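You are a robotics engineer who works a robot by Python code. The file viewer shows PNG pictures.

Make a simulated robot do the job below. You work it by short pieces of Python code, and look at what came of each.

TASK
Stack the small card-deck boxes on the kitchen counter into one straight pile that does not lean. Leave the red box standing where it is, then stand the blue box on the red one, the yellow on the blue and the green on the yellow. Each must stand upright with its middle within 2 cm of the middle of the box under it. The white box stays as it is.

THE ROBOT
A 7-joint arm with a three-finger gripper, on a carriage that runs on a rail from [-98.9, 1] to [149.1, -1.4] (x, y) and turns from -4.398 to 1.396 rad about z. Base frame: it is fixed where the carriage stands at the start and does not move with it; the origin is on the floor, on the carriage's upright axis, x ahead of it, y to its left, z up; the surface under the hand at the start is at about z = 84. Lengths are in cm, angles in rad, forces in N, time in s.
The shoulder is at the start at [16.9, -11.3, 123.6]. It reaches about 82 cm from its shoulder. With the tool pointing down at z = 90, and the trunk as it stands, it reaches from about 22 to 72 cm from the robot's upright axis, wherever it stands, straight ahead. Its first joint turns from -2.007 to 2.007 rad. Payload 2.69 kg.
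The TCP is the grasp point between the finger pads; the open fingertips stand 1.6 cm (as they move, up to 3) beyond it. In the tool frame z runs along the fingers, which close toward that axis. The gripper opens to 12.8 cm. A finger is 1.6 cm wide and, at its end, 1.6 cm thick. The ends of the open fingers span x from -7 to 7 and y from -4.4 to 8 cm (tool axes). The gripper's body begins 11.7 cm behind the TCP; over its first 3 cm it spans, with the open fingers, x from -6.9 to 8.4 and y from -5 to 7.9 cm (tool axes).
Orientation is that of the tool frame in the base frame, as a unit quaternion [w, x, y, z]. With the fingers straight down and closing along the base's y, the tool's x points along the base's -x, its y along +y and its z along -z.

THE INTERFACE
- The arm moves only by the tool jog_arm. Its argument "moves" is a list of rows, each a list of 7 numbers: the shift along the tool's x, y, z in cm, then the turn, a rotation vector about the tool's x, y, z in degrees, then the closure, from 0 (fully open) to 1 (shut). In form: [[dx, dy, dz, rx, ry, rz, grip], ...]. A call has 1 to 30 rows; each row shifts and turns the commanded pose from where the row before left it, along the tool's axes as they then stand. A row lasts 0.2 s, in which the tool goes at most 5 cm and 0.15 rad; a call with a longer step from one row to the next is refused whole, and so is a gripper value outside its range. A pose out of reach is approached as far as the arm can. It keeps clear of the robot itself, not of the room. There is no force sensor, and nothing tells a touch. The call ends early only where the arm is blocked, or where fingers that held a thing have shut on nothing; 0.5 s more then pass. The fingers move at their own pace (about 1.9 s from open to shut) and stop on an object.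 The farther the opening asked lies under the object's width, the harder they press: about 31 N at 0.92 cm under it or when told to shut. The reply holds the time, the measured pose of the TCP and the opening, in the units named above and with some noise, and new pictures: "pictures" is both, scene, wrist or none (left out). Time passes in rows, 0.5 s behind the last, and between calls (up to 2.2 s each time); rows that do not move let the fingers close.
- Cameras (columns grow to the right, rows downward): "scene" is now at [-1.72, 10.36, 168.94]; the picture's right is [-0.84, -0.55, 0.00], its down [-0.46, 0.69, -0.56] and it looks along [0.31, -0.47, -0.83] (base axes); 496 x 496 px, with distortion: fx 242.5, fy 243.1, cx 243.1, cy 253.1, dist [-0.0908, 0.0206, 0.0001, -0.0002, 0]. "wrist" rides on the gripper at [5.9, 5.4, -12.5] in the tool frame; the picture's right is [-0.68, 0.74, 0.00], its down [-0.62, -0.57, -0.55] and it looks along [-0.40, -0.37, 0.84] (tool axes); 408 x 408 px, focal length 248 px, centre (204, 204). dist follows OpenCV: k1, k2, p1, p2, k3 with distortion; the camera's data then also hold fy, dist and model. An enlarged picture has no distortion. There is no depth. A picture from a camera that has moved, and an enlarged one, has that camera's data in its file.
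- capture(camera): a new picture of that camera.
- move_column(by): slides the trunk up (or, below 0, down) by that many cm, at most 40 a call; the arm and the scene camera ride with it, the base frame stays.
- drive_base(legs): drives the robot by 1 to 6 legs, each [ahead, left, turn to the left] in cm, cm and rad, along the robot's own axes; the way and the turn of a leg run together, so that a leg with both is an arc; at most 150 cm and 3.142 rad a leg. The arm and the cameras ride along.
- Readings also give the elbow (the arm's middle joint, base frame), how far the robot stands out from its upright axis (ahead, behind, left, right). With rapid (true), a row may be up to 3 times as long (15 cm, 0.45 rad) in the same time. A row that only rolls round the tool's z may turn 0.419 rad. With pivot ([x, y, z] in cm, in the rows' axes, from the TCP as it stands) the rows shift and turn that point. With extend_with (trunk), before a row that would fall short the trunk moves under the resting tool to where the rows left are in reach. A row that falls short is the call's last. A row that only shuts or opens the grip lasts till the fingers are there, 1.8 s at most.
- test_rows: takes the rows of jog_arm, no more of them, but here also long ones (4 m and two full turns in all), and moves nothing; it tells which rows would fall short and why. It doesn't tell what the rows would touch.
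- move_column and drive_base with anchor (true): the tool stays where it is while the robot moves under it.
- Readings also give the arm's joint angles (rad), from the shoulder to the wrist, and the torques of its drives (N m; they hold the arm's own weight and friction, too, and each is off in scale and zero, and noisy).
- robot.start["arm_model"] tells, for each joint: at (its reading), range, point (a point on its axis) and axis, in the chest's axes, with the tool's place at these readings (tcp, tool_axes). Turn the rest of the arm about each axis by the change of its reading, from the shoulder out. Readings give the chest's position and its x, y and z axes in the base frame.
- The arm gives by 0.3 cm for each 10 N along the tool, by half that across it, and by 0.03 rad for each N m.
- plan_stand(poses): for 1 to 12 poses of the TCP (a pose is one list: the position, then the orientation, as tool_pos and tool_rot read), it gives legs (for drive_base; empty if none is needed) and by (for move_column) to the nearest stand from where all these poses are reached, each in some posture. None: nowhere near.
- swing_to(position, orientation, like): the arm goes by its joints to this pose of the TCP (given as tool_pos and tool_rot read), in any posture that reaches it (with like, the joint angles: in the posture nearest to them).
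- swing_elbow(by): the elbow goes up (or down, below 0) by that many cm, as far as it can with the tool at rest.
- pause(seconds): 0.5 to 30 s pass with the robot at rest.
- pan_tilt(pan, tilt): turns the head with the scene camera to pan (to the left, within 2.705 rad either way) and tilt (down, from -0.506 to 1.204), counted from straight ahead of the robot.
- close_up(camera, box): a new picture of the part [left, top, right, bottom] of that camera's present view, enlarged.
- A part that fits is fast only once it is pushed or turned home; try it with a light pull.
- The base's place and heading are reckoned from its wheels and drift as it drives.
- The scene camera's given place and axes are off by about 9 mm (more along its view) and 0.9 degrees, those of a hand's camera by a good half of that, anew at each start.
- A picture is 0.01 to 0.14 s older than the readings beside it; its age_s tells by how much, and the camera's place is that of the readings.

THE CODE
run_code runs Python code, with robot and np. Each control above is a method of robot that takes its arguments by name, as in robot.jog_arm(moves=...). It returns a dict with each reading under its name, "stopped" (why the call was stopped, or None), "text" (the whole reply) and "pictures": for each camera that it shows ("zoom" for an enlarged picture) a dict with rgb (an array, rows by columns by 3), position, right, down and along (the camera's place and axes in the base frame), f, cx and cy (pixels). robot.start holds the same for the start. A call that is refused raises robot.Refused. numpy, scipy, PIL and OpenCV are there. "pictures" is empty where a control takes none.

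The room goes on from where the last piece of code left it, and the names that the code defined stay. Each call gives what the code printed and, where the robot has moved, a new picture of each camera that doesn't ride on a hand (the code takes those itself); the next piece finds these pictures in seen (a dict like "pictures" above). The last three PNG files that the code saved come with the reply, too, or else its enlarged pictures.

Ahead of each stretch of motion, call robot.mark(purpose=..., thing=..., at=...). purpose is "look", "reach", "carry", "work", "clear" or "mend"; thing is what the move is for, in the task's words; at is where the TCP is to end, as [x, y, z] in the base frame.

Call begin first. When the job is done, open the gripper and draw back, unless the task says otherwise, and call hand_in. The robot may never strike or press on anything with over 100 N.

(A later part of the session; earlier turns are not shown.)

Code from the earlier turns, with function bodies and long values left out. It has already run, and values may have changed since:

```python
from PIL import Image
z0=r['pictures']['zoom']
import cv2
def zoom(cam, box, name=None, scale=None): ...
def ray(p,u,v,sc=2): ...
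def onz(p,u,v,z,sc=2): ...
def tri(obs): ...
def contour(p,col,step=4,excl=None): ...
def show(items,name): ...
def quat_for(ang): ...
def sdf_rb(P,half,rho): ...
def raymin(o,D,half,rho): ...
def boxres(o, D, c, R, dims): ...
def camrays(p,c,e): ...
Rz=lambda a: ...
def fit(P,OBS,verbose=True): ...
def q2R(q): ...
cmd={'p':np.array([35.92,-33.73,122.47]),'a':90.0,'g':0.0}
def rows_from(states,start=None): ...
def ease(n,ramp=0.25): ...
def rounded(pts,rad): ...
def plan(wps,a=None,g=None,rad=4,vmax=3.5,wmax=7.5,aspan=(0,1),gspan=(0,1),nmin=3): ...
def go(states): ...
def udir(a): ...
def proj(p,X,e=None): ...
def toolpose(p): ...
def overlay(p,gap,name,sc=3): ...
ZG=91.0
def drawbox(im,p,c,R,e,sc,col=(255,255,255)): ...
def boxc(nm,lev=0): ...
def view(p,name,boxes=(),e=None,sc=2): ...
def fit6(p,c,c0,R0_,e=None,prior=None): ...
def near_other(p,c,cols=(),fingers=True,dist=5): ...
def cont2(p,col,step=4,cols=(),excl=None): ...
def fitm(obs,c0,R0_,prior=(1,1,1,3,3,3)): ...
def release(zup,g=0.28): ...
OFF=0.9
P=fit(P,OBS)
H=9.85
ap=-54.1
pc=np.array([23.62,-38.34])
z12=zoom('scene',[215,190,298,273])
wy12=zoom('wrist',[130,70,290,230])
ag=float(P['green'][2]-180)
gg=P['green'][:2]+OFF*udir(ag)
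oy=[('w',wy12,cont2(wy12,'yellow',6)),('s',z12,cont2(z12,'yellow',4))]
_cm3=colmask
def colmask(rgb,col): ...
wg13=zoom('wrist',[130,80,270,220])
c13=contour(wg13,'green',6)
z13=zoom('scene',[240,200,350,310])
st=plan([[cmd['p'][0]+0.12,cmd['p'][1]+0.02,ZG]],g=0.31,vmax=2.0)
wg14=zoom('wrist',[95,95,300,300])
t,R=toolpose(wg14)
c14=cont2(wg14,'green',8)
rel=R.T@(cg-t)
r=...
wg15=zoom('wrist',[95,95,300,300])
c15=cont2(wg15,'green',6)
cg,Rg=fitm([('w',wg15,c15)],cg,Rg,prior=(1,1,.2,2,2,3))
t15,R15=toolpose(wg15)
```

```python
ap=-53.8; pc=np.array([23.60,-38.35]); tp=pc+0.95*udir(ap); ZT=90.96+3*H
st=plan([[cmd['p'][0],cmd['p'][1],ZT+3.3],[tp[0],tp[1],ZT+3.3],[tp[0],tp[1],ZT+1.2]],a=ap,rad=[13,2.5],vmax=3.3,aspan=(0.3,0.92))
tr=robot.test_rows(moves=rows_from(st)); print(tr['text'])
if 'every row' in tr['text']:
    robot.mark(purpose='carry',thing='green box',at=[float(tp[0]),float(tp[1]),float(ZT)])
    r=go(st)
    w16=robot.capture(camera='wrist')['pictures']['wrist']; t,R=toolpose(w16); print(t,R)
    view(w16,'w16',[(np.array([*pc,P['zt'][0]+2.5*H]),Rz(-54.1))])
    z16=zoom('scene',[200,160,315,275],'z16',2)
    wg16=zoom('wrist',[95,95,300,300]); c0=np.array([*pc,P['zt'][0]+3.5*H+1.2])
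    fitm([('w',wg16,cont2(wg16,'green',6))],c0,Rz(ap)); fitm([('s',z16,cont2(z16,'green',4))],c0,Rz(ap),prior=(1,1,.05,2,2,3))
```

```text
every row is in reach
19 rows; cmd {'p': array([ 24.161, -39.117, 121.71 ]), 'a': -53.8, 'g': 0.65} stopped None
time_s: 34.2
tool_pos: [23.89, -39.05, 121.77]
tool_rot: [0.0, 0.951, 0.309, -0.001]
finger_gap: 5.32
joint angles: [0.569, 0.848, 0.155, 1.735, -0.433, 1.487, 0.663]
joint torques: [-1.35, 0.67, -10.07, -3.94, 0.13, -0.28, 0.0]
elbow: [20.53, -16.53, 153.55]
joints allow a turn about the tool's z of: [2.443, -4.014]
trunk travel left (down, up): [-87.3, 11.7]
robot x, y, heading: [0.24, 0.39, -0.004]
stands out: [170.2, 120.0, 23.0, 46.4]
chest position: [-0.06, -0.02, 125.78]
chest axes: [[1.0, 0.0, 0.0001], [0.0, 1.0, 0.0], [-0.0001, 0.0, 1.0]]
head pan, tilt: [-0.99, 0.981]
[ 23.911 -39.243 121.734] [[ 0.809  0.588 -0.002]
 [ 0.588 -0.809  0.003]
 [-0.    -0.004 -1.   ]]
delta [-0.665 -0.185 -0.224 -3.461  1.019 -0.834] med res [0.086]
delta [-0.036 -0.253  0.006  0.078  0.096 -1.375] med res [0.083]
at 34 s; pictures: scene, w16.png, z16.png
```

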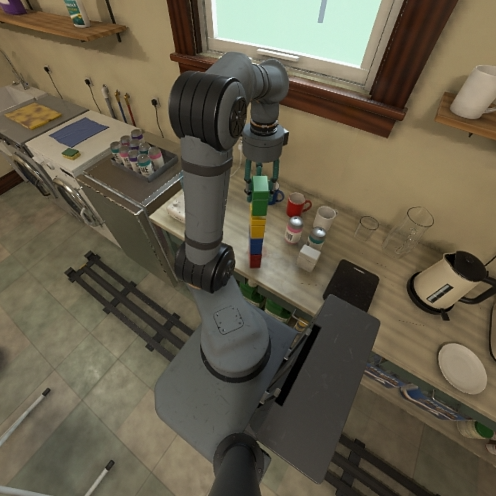

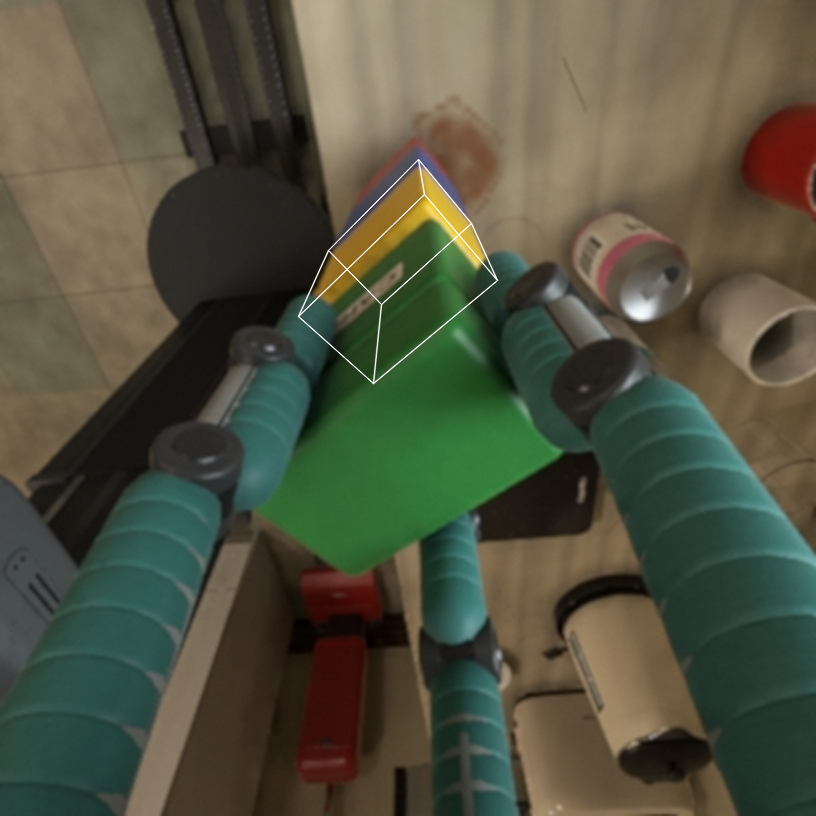

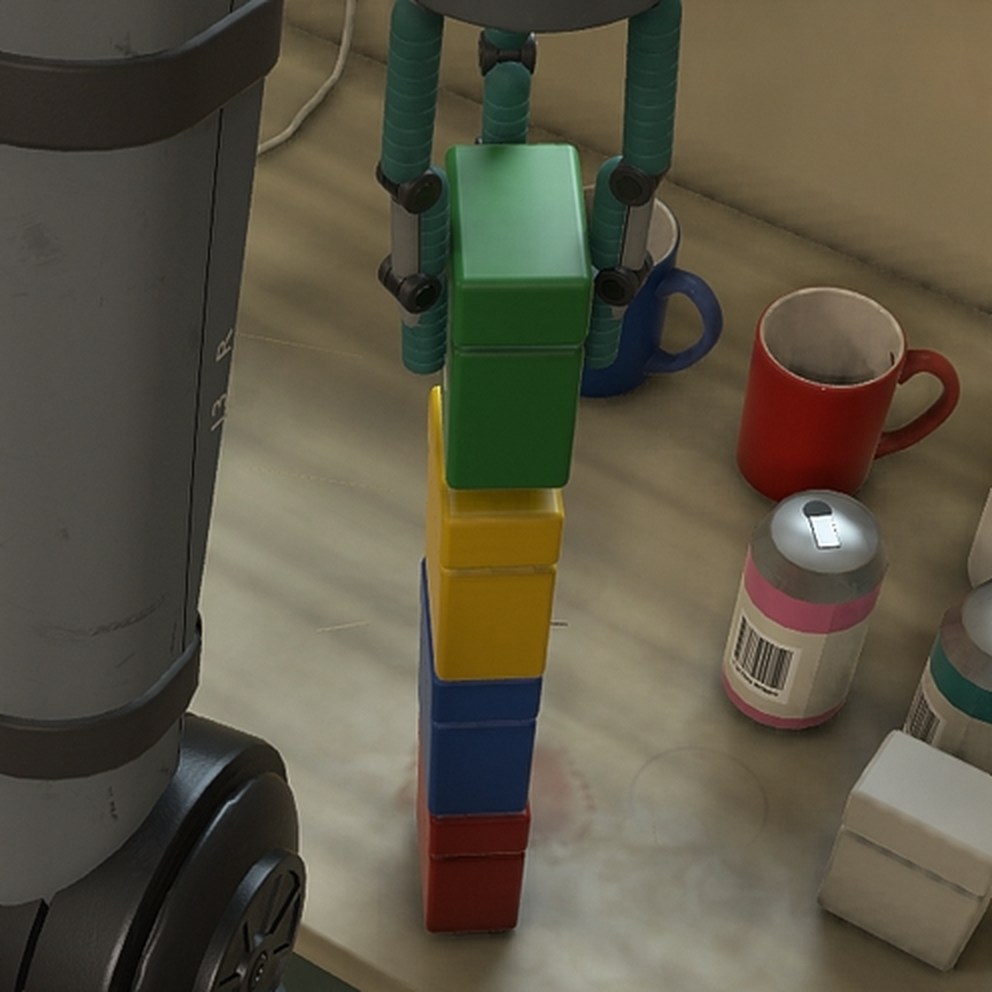

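```python
def hullonly(c,tol=3):
    h=cv2.convexHull(c.astype(np.float32))
    return c[np.array([cv2.pointPolygonTest(h,(float(q[0]),float(q[1])),True)<tol for q in c])]
wg17=zoom('wrist',[95,95,300,300]); t,R=toolpose(wg17); print(t,R)
z17=zoom('scene',[225,168,300,243])
ca=hullonly(cont2(wg17,'green',4)); cb_=hullonly(cont2(z17,'green',4),4); cyl=hullonly(cont2(z17,'yellow',4,['green']),4)
cg,Rg=fitm([('w',wg17,ca)],c0,Rz(ap),prior=(1,1,.1,2,2,3)); print(R.T@(cg-t))
fitm([('s',z17,cb_)],c0,Rz(ap),prior=(1,1,.02,1,1,3))
fitm([('s',z17,cyl)],c0-[0,0,H+1.2],Rz(ap),prior=(1,1,.02,.3,.3,3))
show([(wg17,ca),(z17,cb_),(z17,cyl)],'cont')
```

```text
[ 23.911 -39.243 121.734] [[ 0.809  0.588 -0.002]
 [ 0.588 -0.809  0.003]
 [-0.    -0.004 -1.   ]]
delta [-0.294 -0.129 -0.015  0.13  -0.208 -2.257] med res [0.008]
[-0.039 -0.965  2.079]
delta [-0.052 -0.284  0.002  0.541 -0.302 -1.614] med res [0.019]
delta [ 0.029 -0.049  0.    -0.143  0.199 -0.135] med res [0.015]
at 34 s; pictures: cont.png
```

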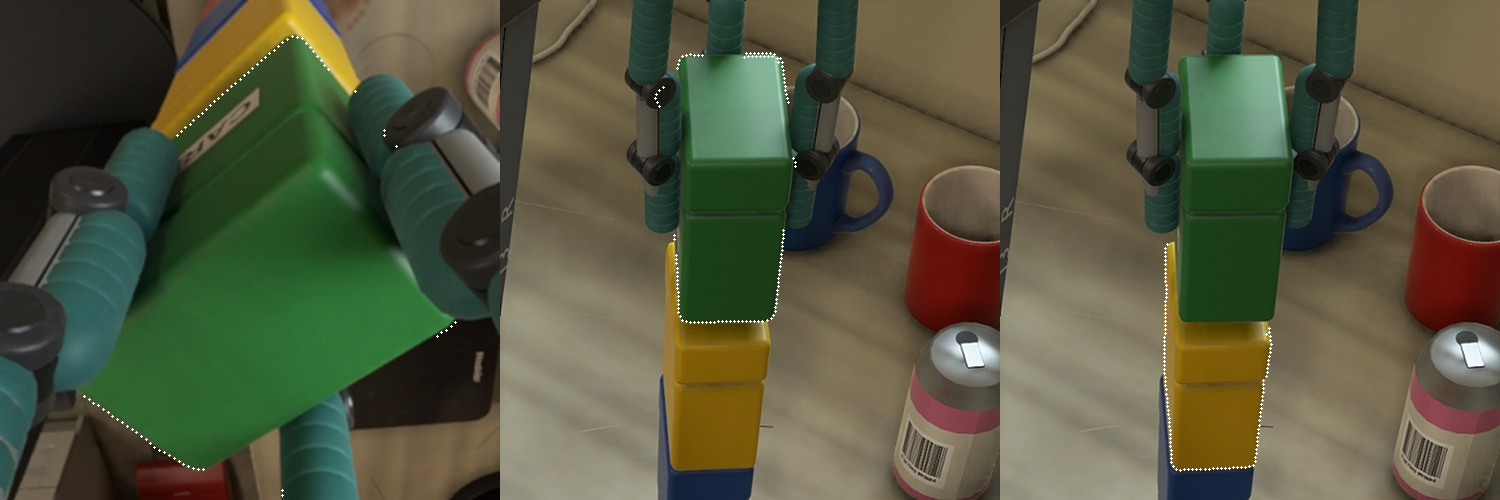

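```python
r=go(plan([[cmd['p'][0]+0.03,cmd['p'][1]+0.06,ZT+0.5],[cmd['p'][0]+0.03,cmd['p'][1]+0.06,ZT-0.07]],a=ap+1.4,rad=0.3,vmax=0.4,aspan=(0,0.6)))
w18=robot.capture(camera='wrist')['pictures']['wrist']; print(toolpose(w18))
z18=zoom('scene',[205,168,310,273],'z18',2)
cb_=hullonly(cont2(z18,'green',4),4); cyl=hullonly(cont2(z18,'yellow',4,['green']),4)
fitm([('s',z18,cb_)],c0-[0,0,1.2],Rz(ap),prior=(1,1,.02,1,1,3))
fitm([('s',z18,cyl)],c0-[0,0,H+1.2],Rz(ap),prior=(1,1,.02,.3,.3,3));
```

```text
4 rows; cmd {'p': array([ 24.191, -39.057, 120.44 ]), 'a': -52.4, 'g': 0.65} stopped None
time_s: 35.3
tool_pos: [24.15, -39.04, 120.34]
tool_rot: [0.0, 0.947, 0.322, 0.0]
finger_gap: 5.32
joint angles: [0.555, 0.86, 0.169, 1.773, -0.408, 1.422, 0.663]
joint torques: [-1.4, 0.66, -10.04, -3.85, 0.1, -0.27, 0.05]
elbow: [20.56, -16.63, 153.51]
joints allow a turn about the tool's z of: [2.443, -4.014]
trunk travel left (down, up): [-87.3, 11.7]
robot x, y, heading: [0.24, 0.39, -0.004]
stands out: [170.2, 120.0, 23.0, 46.3]
chest position: [-0.04, -0.03, 125.78]
chest axes: [[1.0, 0.0, -0.0001], [0.0, 1.0, 0.0001], [0.0001, -0.0001, 1.0]]
head pan, tilt: [-0.99, 0.981]
(array([ 24.157, -39.156, 120.356]), array([[ 0.793,  0.61 , -0.002],
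       [ 0.61 , -0.793,  0.001],
       [-0.001, -0.002, -1.   ]]))
delta [ 0.11  -0.158  0.001  0.358 -0.19  -0.352] med res [0.021]
delta [ 0.016 -0.089 -0.001 -0.117  0.131 -0.727] med res [0.017]
at 35 s; pictures: scene, z18.png
```

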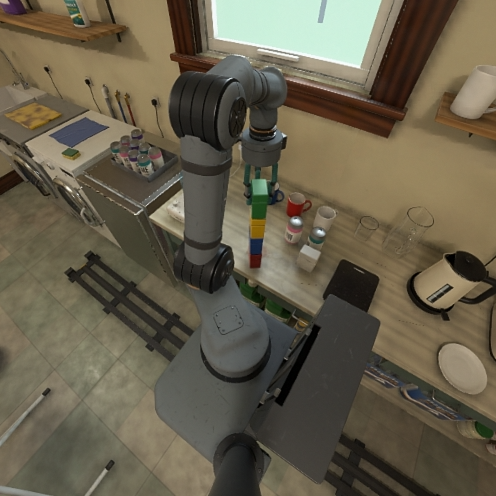

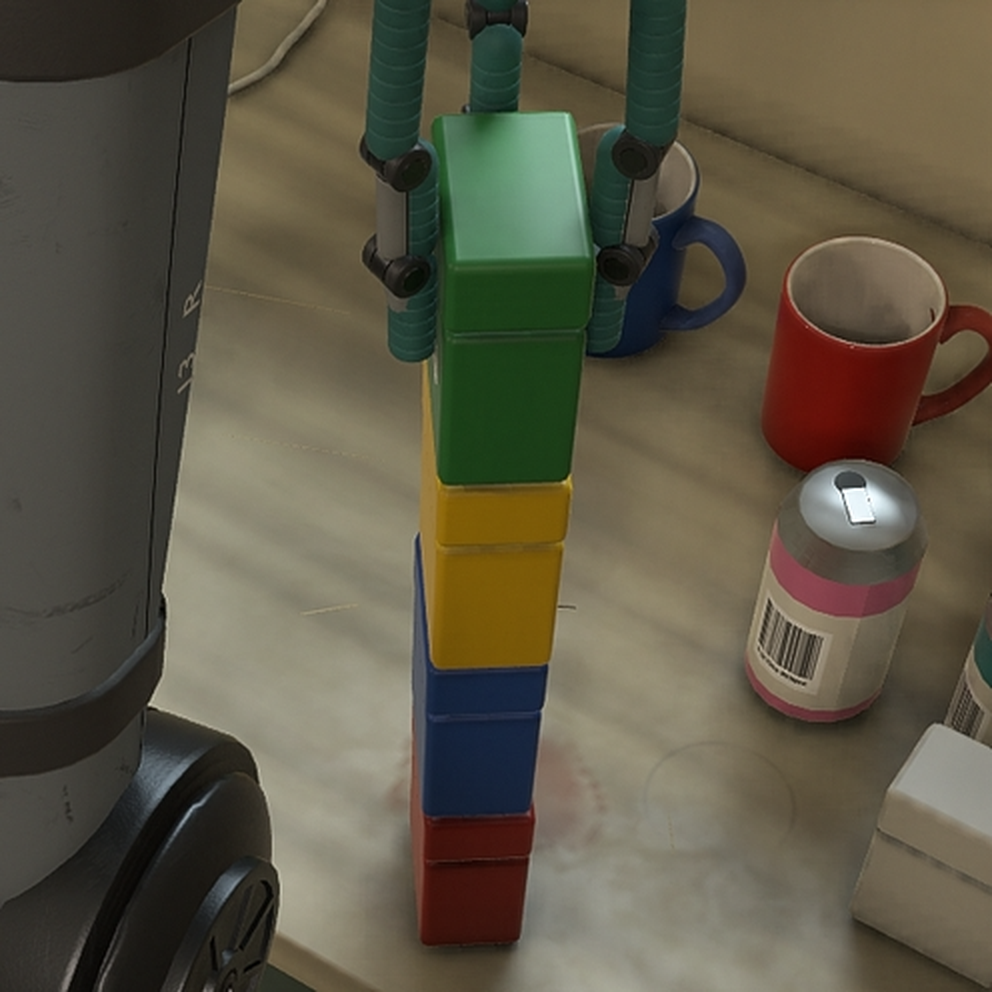

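```python
a=zoom('wrist',[150,70,260,180],'seamw',2)
b=zoom('scene',[238,200,278,240],'seams',2)
print(toolpose(a)[0])
```

```text
[ 24.157 -39.156 120.356]
at 35 s; pictures: seamw.png, seams.png
```

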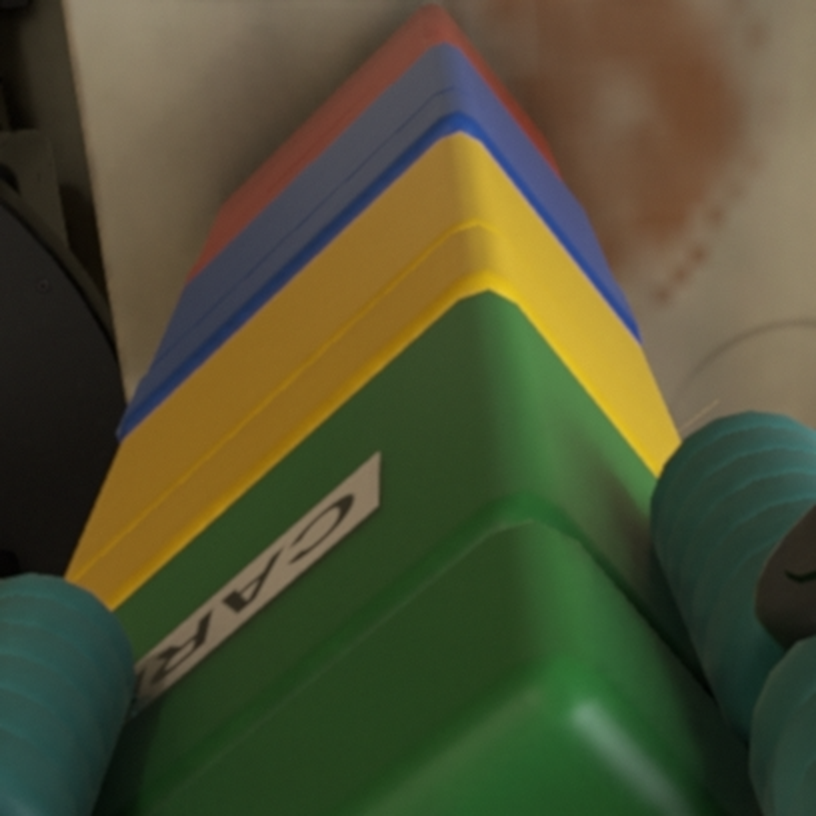

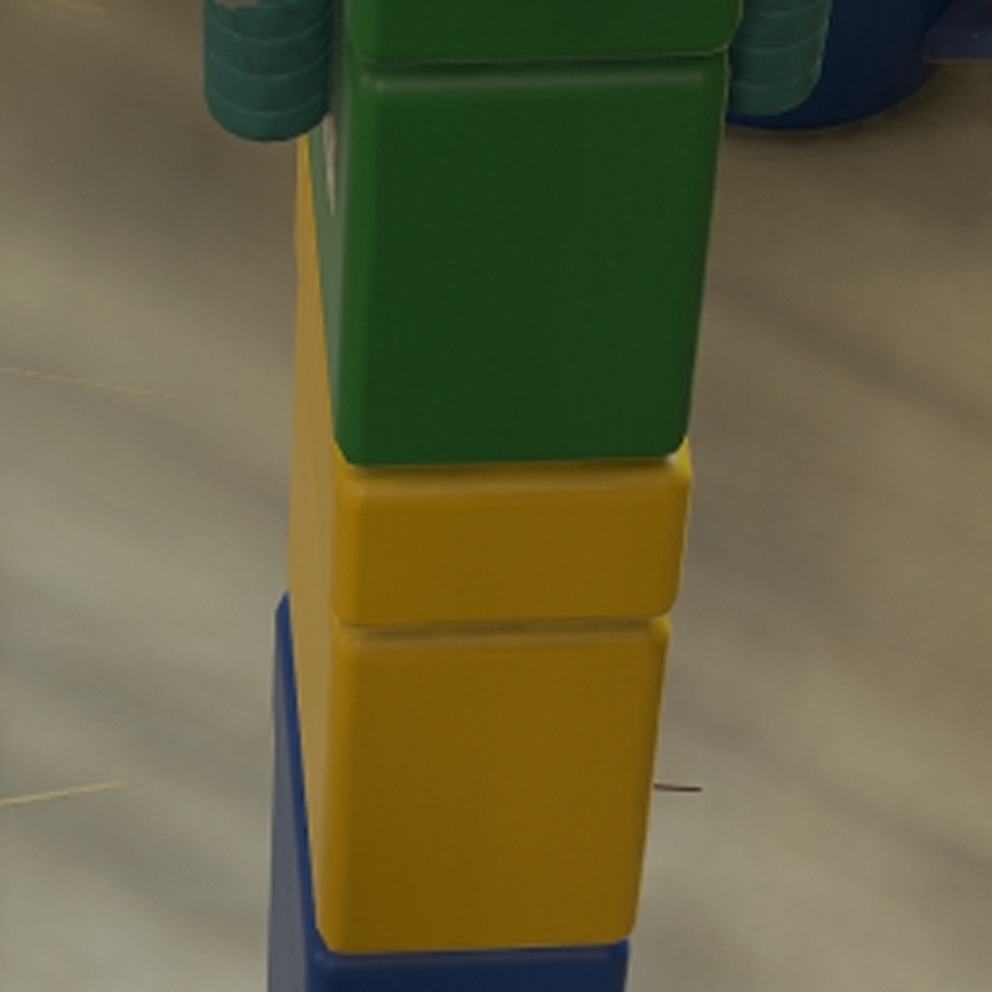

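```python
r=go([(cmd['p']-np.array([0,0,0.16]),cmd['a'],cmd['g'])])
a=zoom('wrist',[150,70,260,180]); print(toolpose(a)[0])
b=zoom('scene',[238,200,278,240],'seams',2)
```

```text
1 rows; cmd {'p': array([ 24.191, -39.057, 120.28 ]), 'a': -52.4, 'g': 0.65} stopped None
time_s: 35.6
tool_pos: [24.17, -39.14, 120.23]
tool_rot: [0.001, 0.947, 0.322, 0.0]
finger_gap: 5.32
joint angles: [0.553, 0.86, 0.169, 1.775, -0.405, 1.415, 0.665]
joint torques: [-1.47, 0.8, -9.38, -3.35, 0.12, -0.21, 0.02]
elbow: [20.56, -16.63, 153.51]
joints allow a turn about the tool's z of: [2.443, -4.014]
trunk travel left (down, up): [-87.3, 11.7]
robot x, y, heading: [0.24, 0.39, -0.004]
stands out: [170.2, 120.0, 23.0, 46.3]
chest position: [-0.05, -0.02, 125.79]
chest axes: [[1.0, 0.0, 0.0], [0.0, 1.0, 0.0], [0.0, 0.0, 1.0]]
head pan, tilt: [-0.99, 0.981]
[ 24.183 -39.215 120.192]
at 36 s; pictures: scene, seams.png
```

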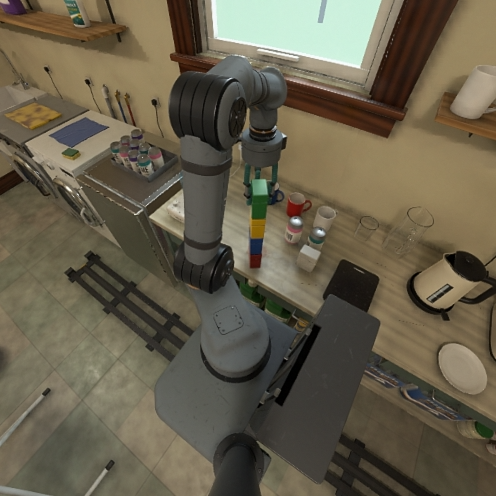

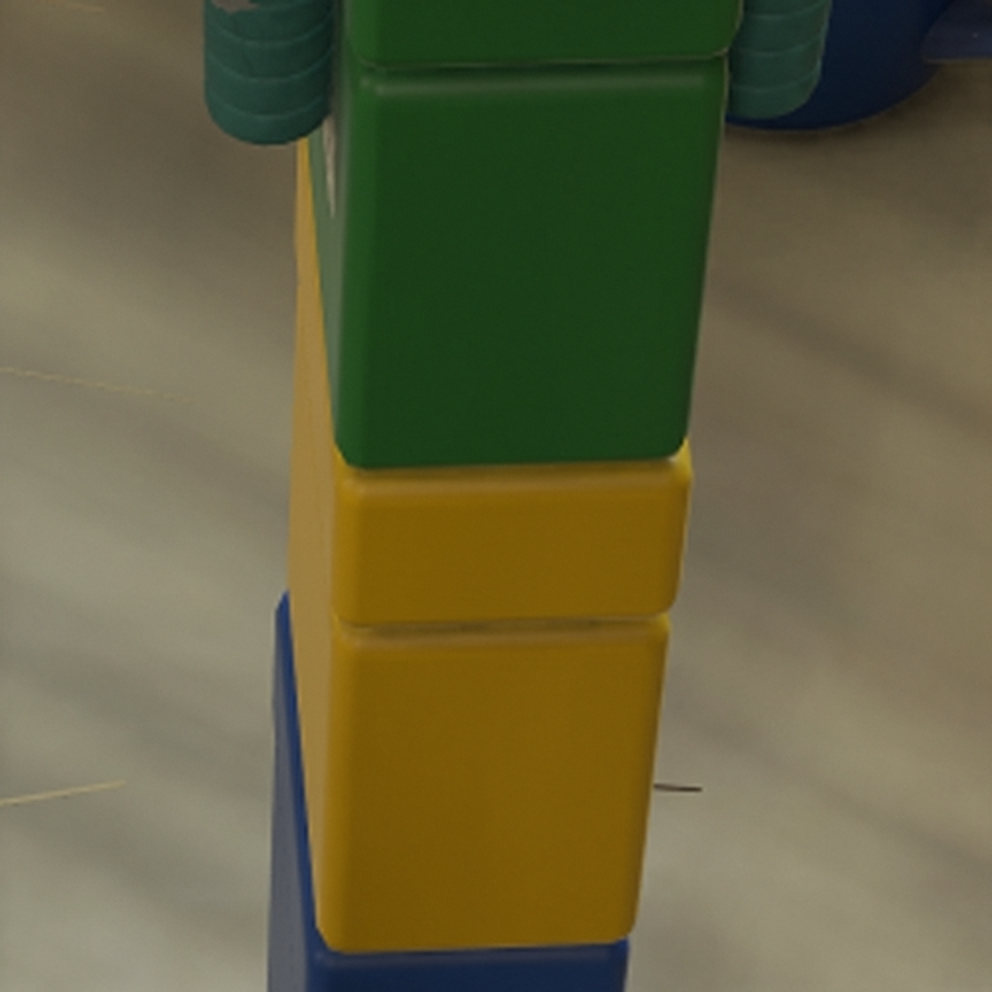

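```python
st=[(cmd['p'].copy(),cmd['a'],0.28)]
up=plan([[cmd['p'][0],cmd['p'][1],135]],vmax=2.6)
st+=[(q,a,max(0,0.28-0.08*(i+1))) for i,(q,a,_) in enumerate(up)]
tr=robot.test_rows(moves=rows_from(st)); print(tr['text'])
if 'every row' in tr['text']:
    robot.mark(purpose='clear',thing='green box',at=[float(cmd['p'][0]),float(cmd['p'][1]),135.0])
    r=go(st)
    zf=zoom('scene',[205,168,310,273],'zf',2); wf=zoom('wrist',[140,60,280,200],'wf',2)
    for i,(col,oth) in enumerate([('red',['blueS']),('blueS',['yellow']),('yellow',['green']),('green',[])]):
        zz=dict(zf); im=zf['rgb'].copy(); im[:,300:]=128
        if col=='blueS': im[:230]=128
        zz['rgb']=im
        c=hullonly(cont2(zz,col,3,oth),4); ob=[('s',zz,c)]
        if col=='green': ob.append(('w',wf,hullonly(cont2(wf,'green',5))))
        print(col,fitm(ob,np.array([*pc,P['zt'][0]+(i+.5)*9.82]),Rz(ap),prior=(1,1,.05,1,1,3))[0])
    ze=zoom('scene',[210,180,350,320])
    Image.fromarray(np.hstack([z0['rgb'],ze['rgb']])).save('cmp.png')
```

```text
every row is in reach
8 rows; cmd {'p': array([ 24.191, -39.057, 135.   ]), 'a': -52.4, 'g': 0.0} stopped None
time_s: 38.3
tool_pos: [24.11, -38.98, 134.89]
tool_rot: [0.003, 0.947, 0.322, -0.001]
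finger_gap: 12.82
joint angles: [0.757, 0.576, 0.129, 1.197, -0.826, 2.276, 0.326]
joint torques: [-0.43, 0.29, -8.58, -3.42, 0.05, -0.11, -0.01]
elbow: [19.09, -18.01, 153.52]
joints allow a turn about the tool's z of: [3.316, -3.665]
trunk travel left (down, up): [-87.3, 11.7]
robot x, y, heading: [0.24, 0.39, -0.004]
stands out: [170.2, 120.0, 23.0, 46.5]
chest position: [-0.05, -0.03, 125.78]
chest axes: [[1.0, 0.0, 0.0], [0.0, 1.0, 0.0001], [0.0, -0.0001, 1.0]]
head pan, tilt: [-0.99, 0.981]
delta [-0.127  0.033 -0.    -0.046 -0.087 -1.374] med res [0.022]
red [ 23.473 -38.317  88.909]
delta [ 0.02  -0.223 -0.005 -0.379  1.092 -4.491] med res [0.029]
blueS [ 23.62  -38.573  98.724]
delta [ 0.019 -0.093 -0.003 -0.714  0.05  -0.654] med res [0.017]
yellow [ 23.619 -38.443 108.546]
delta [ 0.044 -0.015  0.175  0.034  0.721 -0.67 ] med res [0.028, 0.021]
green [ 23.644 -38.365 118.544]
at 38 s; pictures: scene, zf.png, wf.png, cmp.png
```

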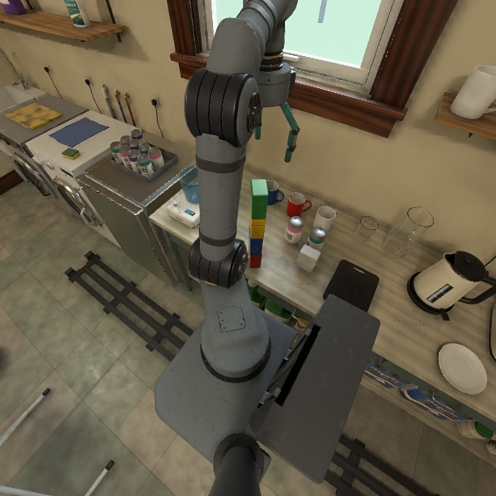

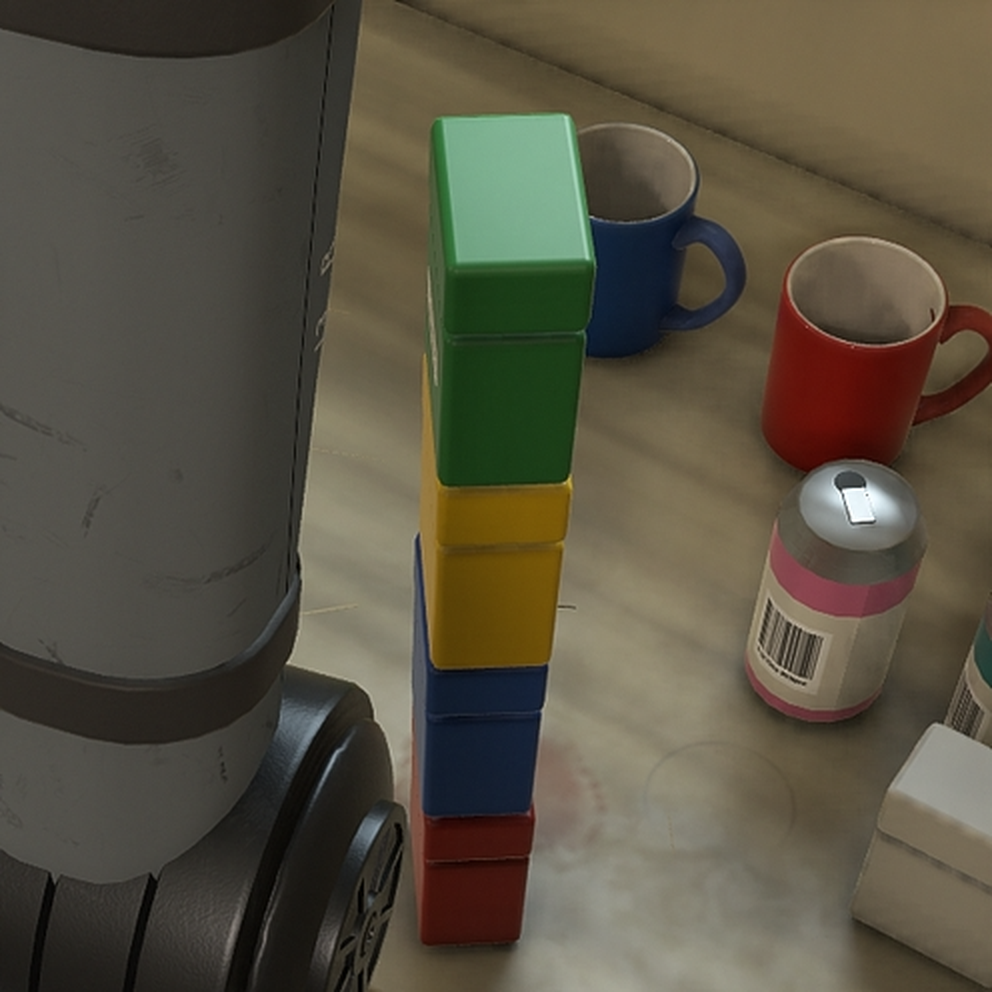

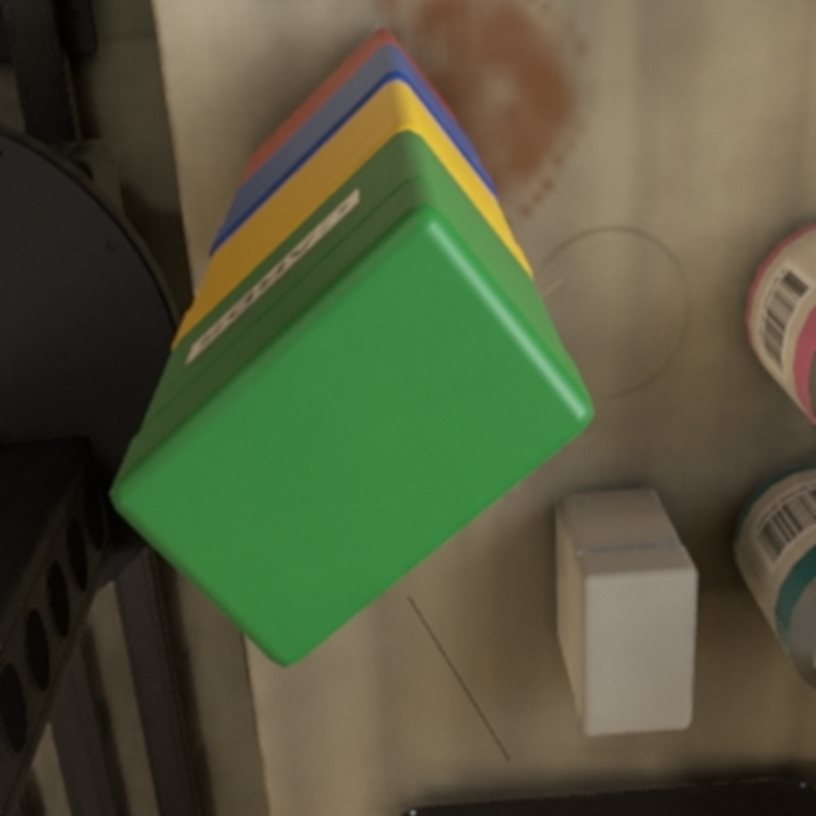

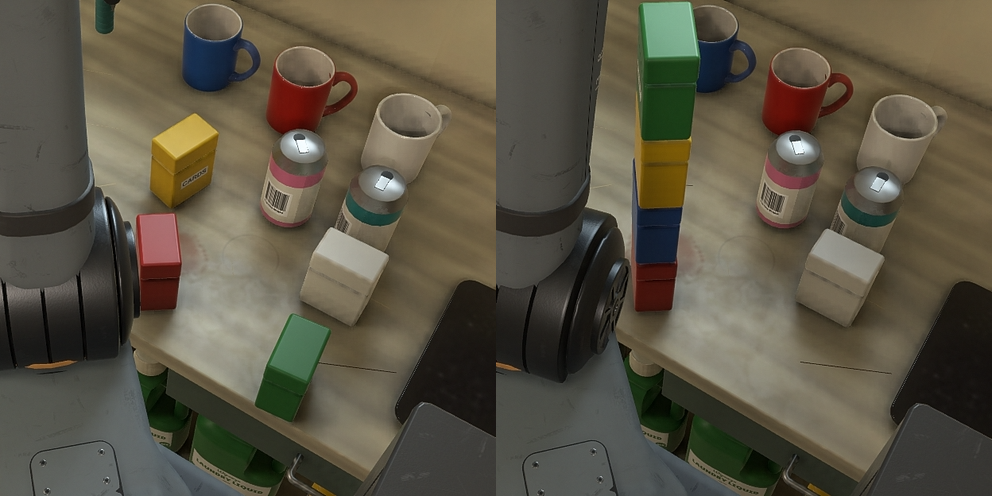

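Request:
hand_in()

```text
Handed in.
```

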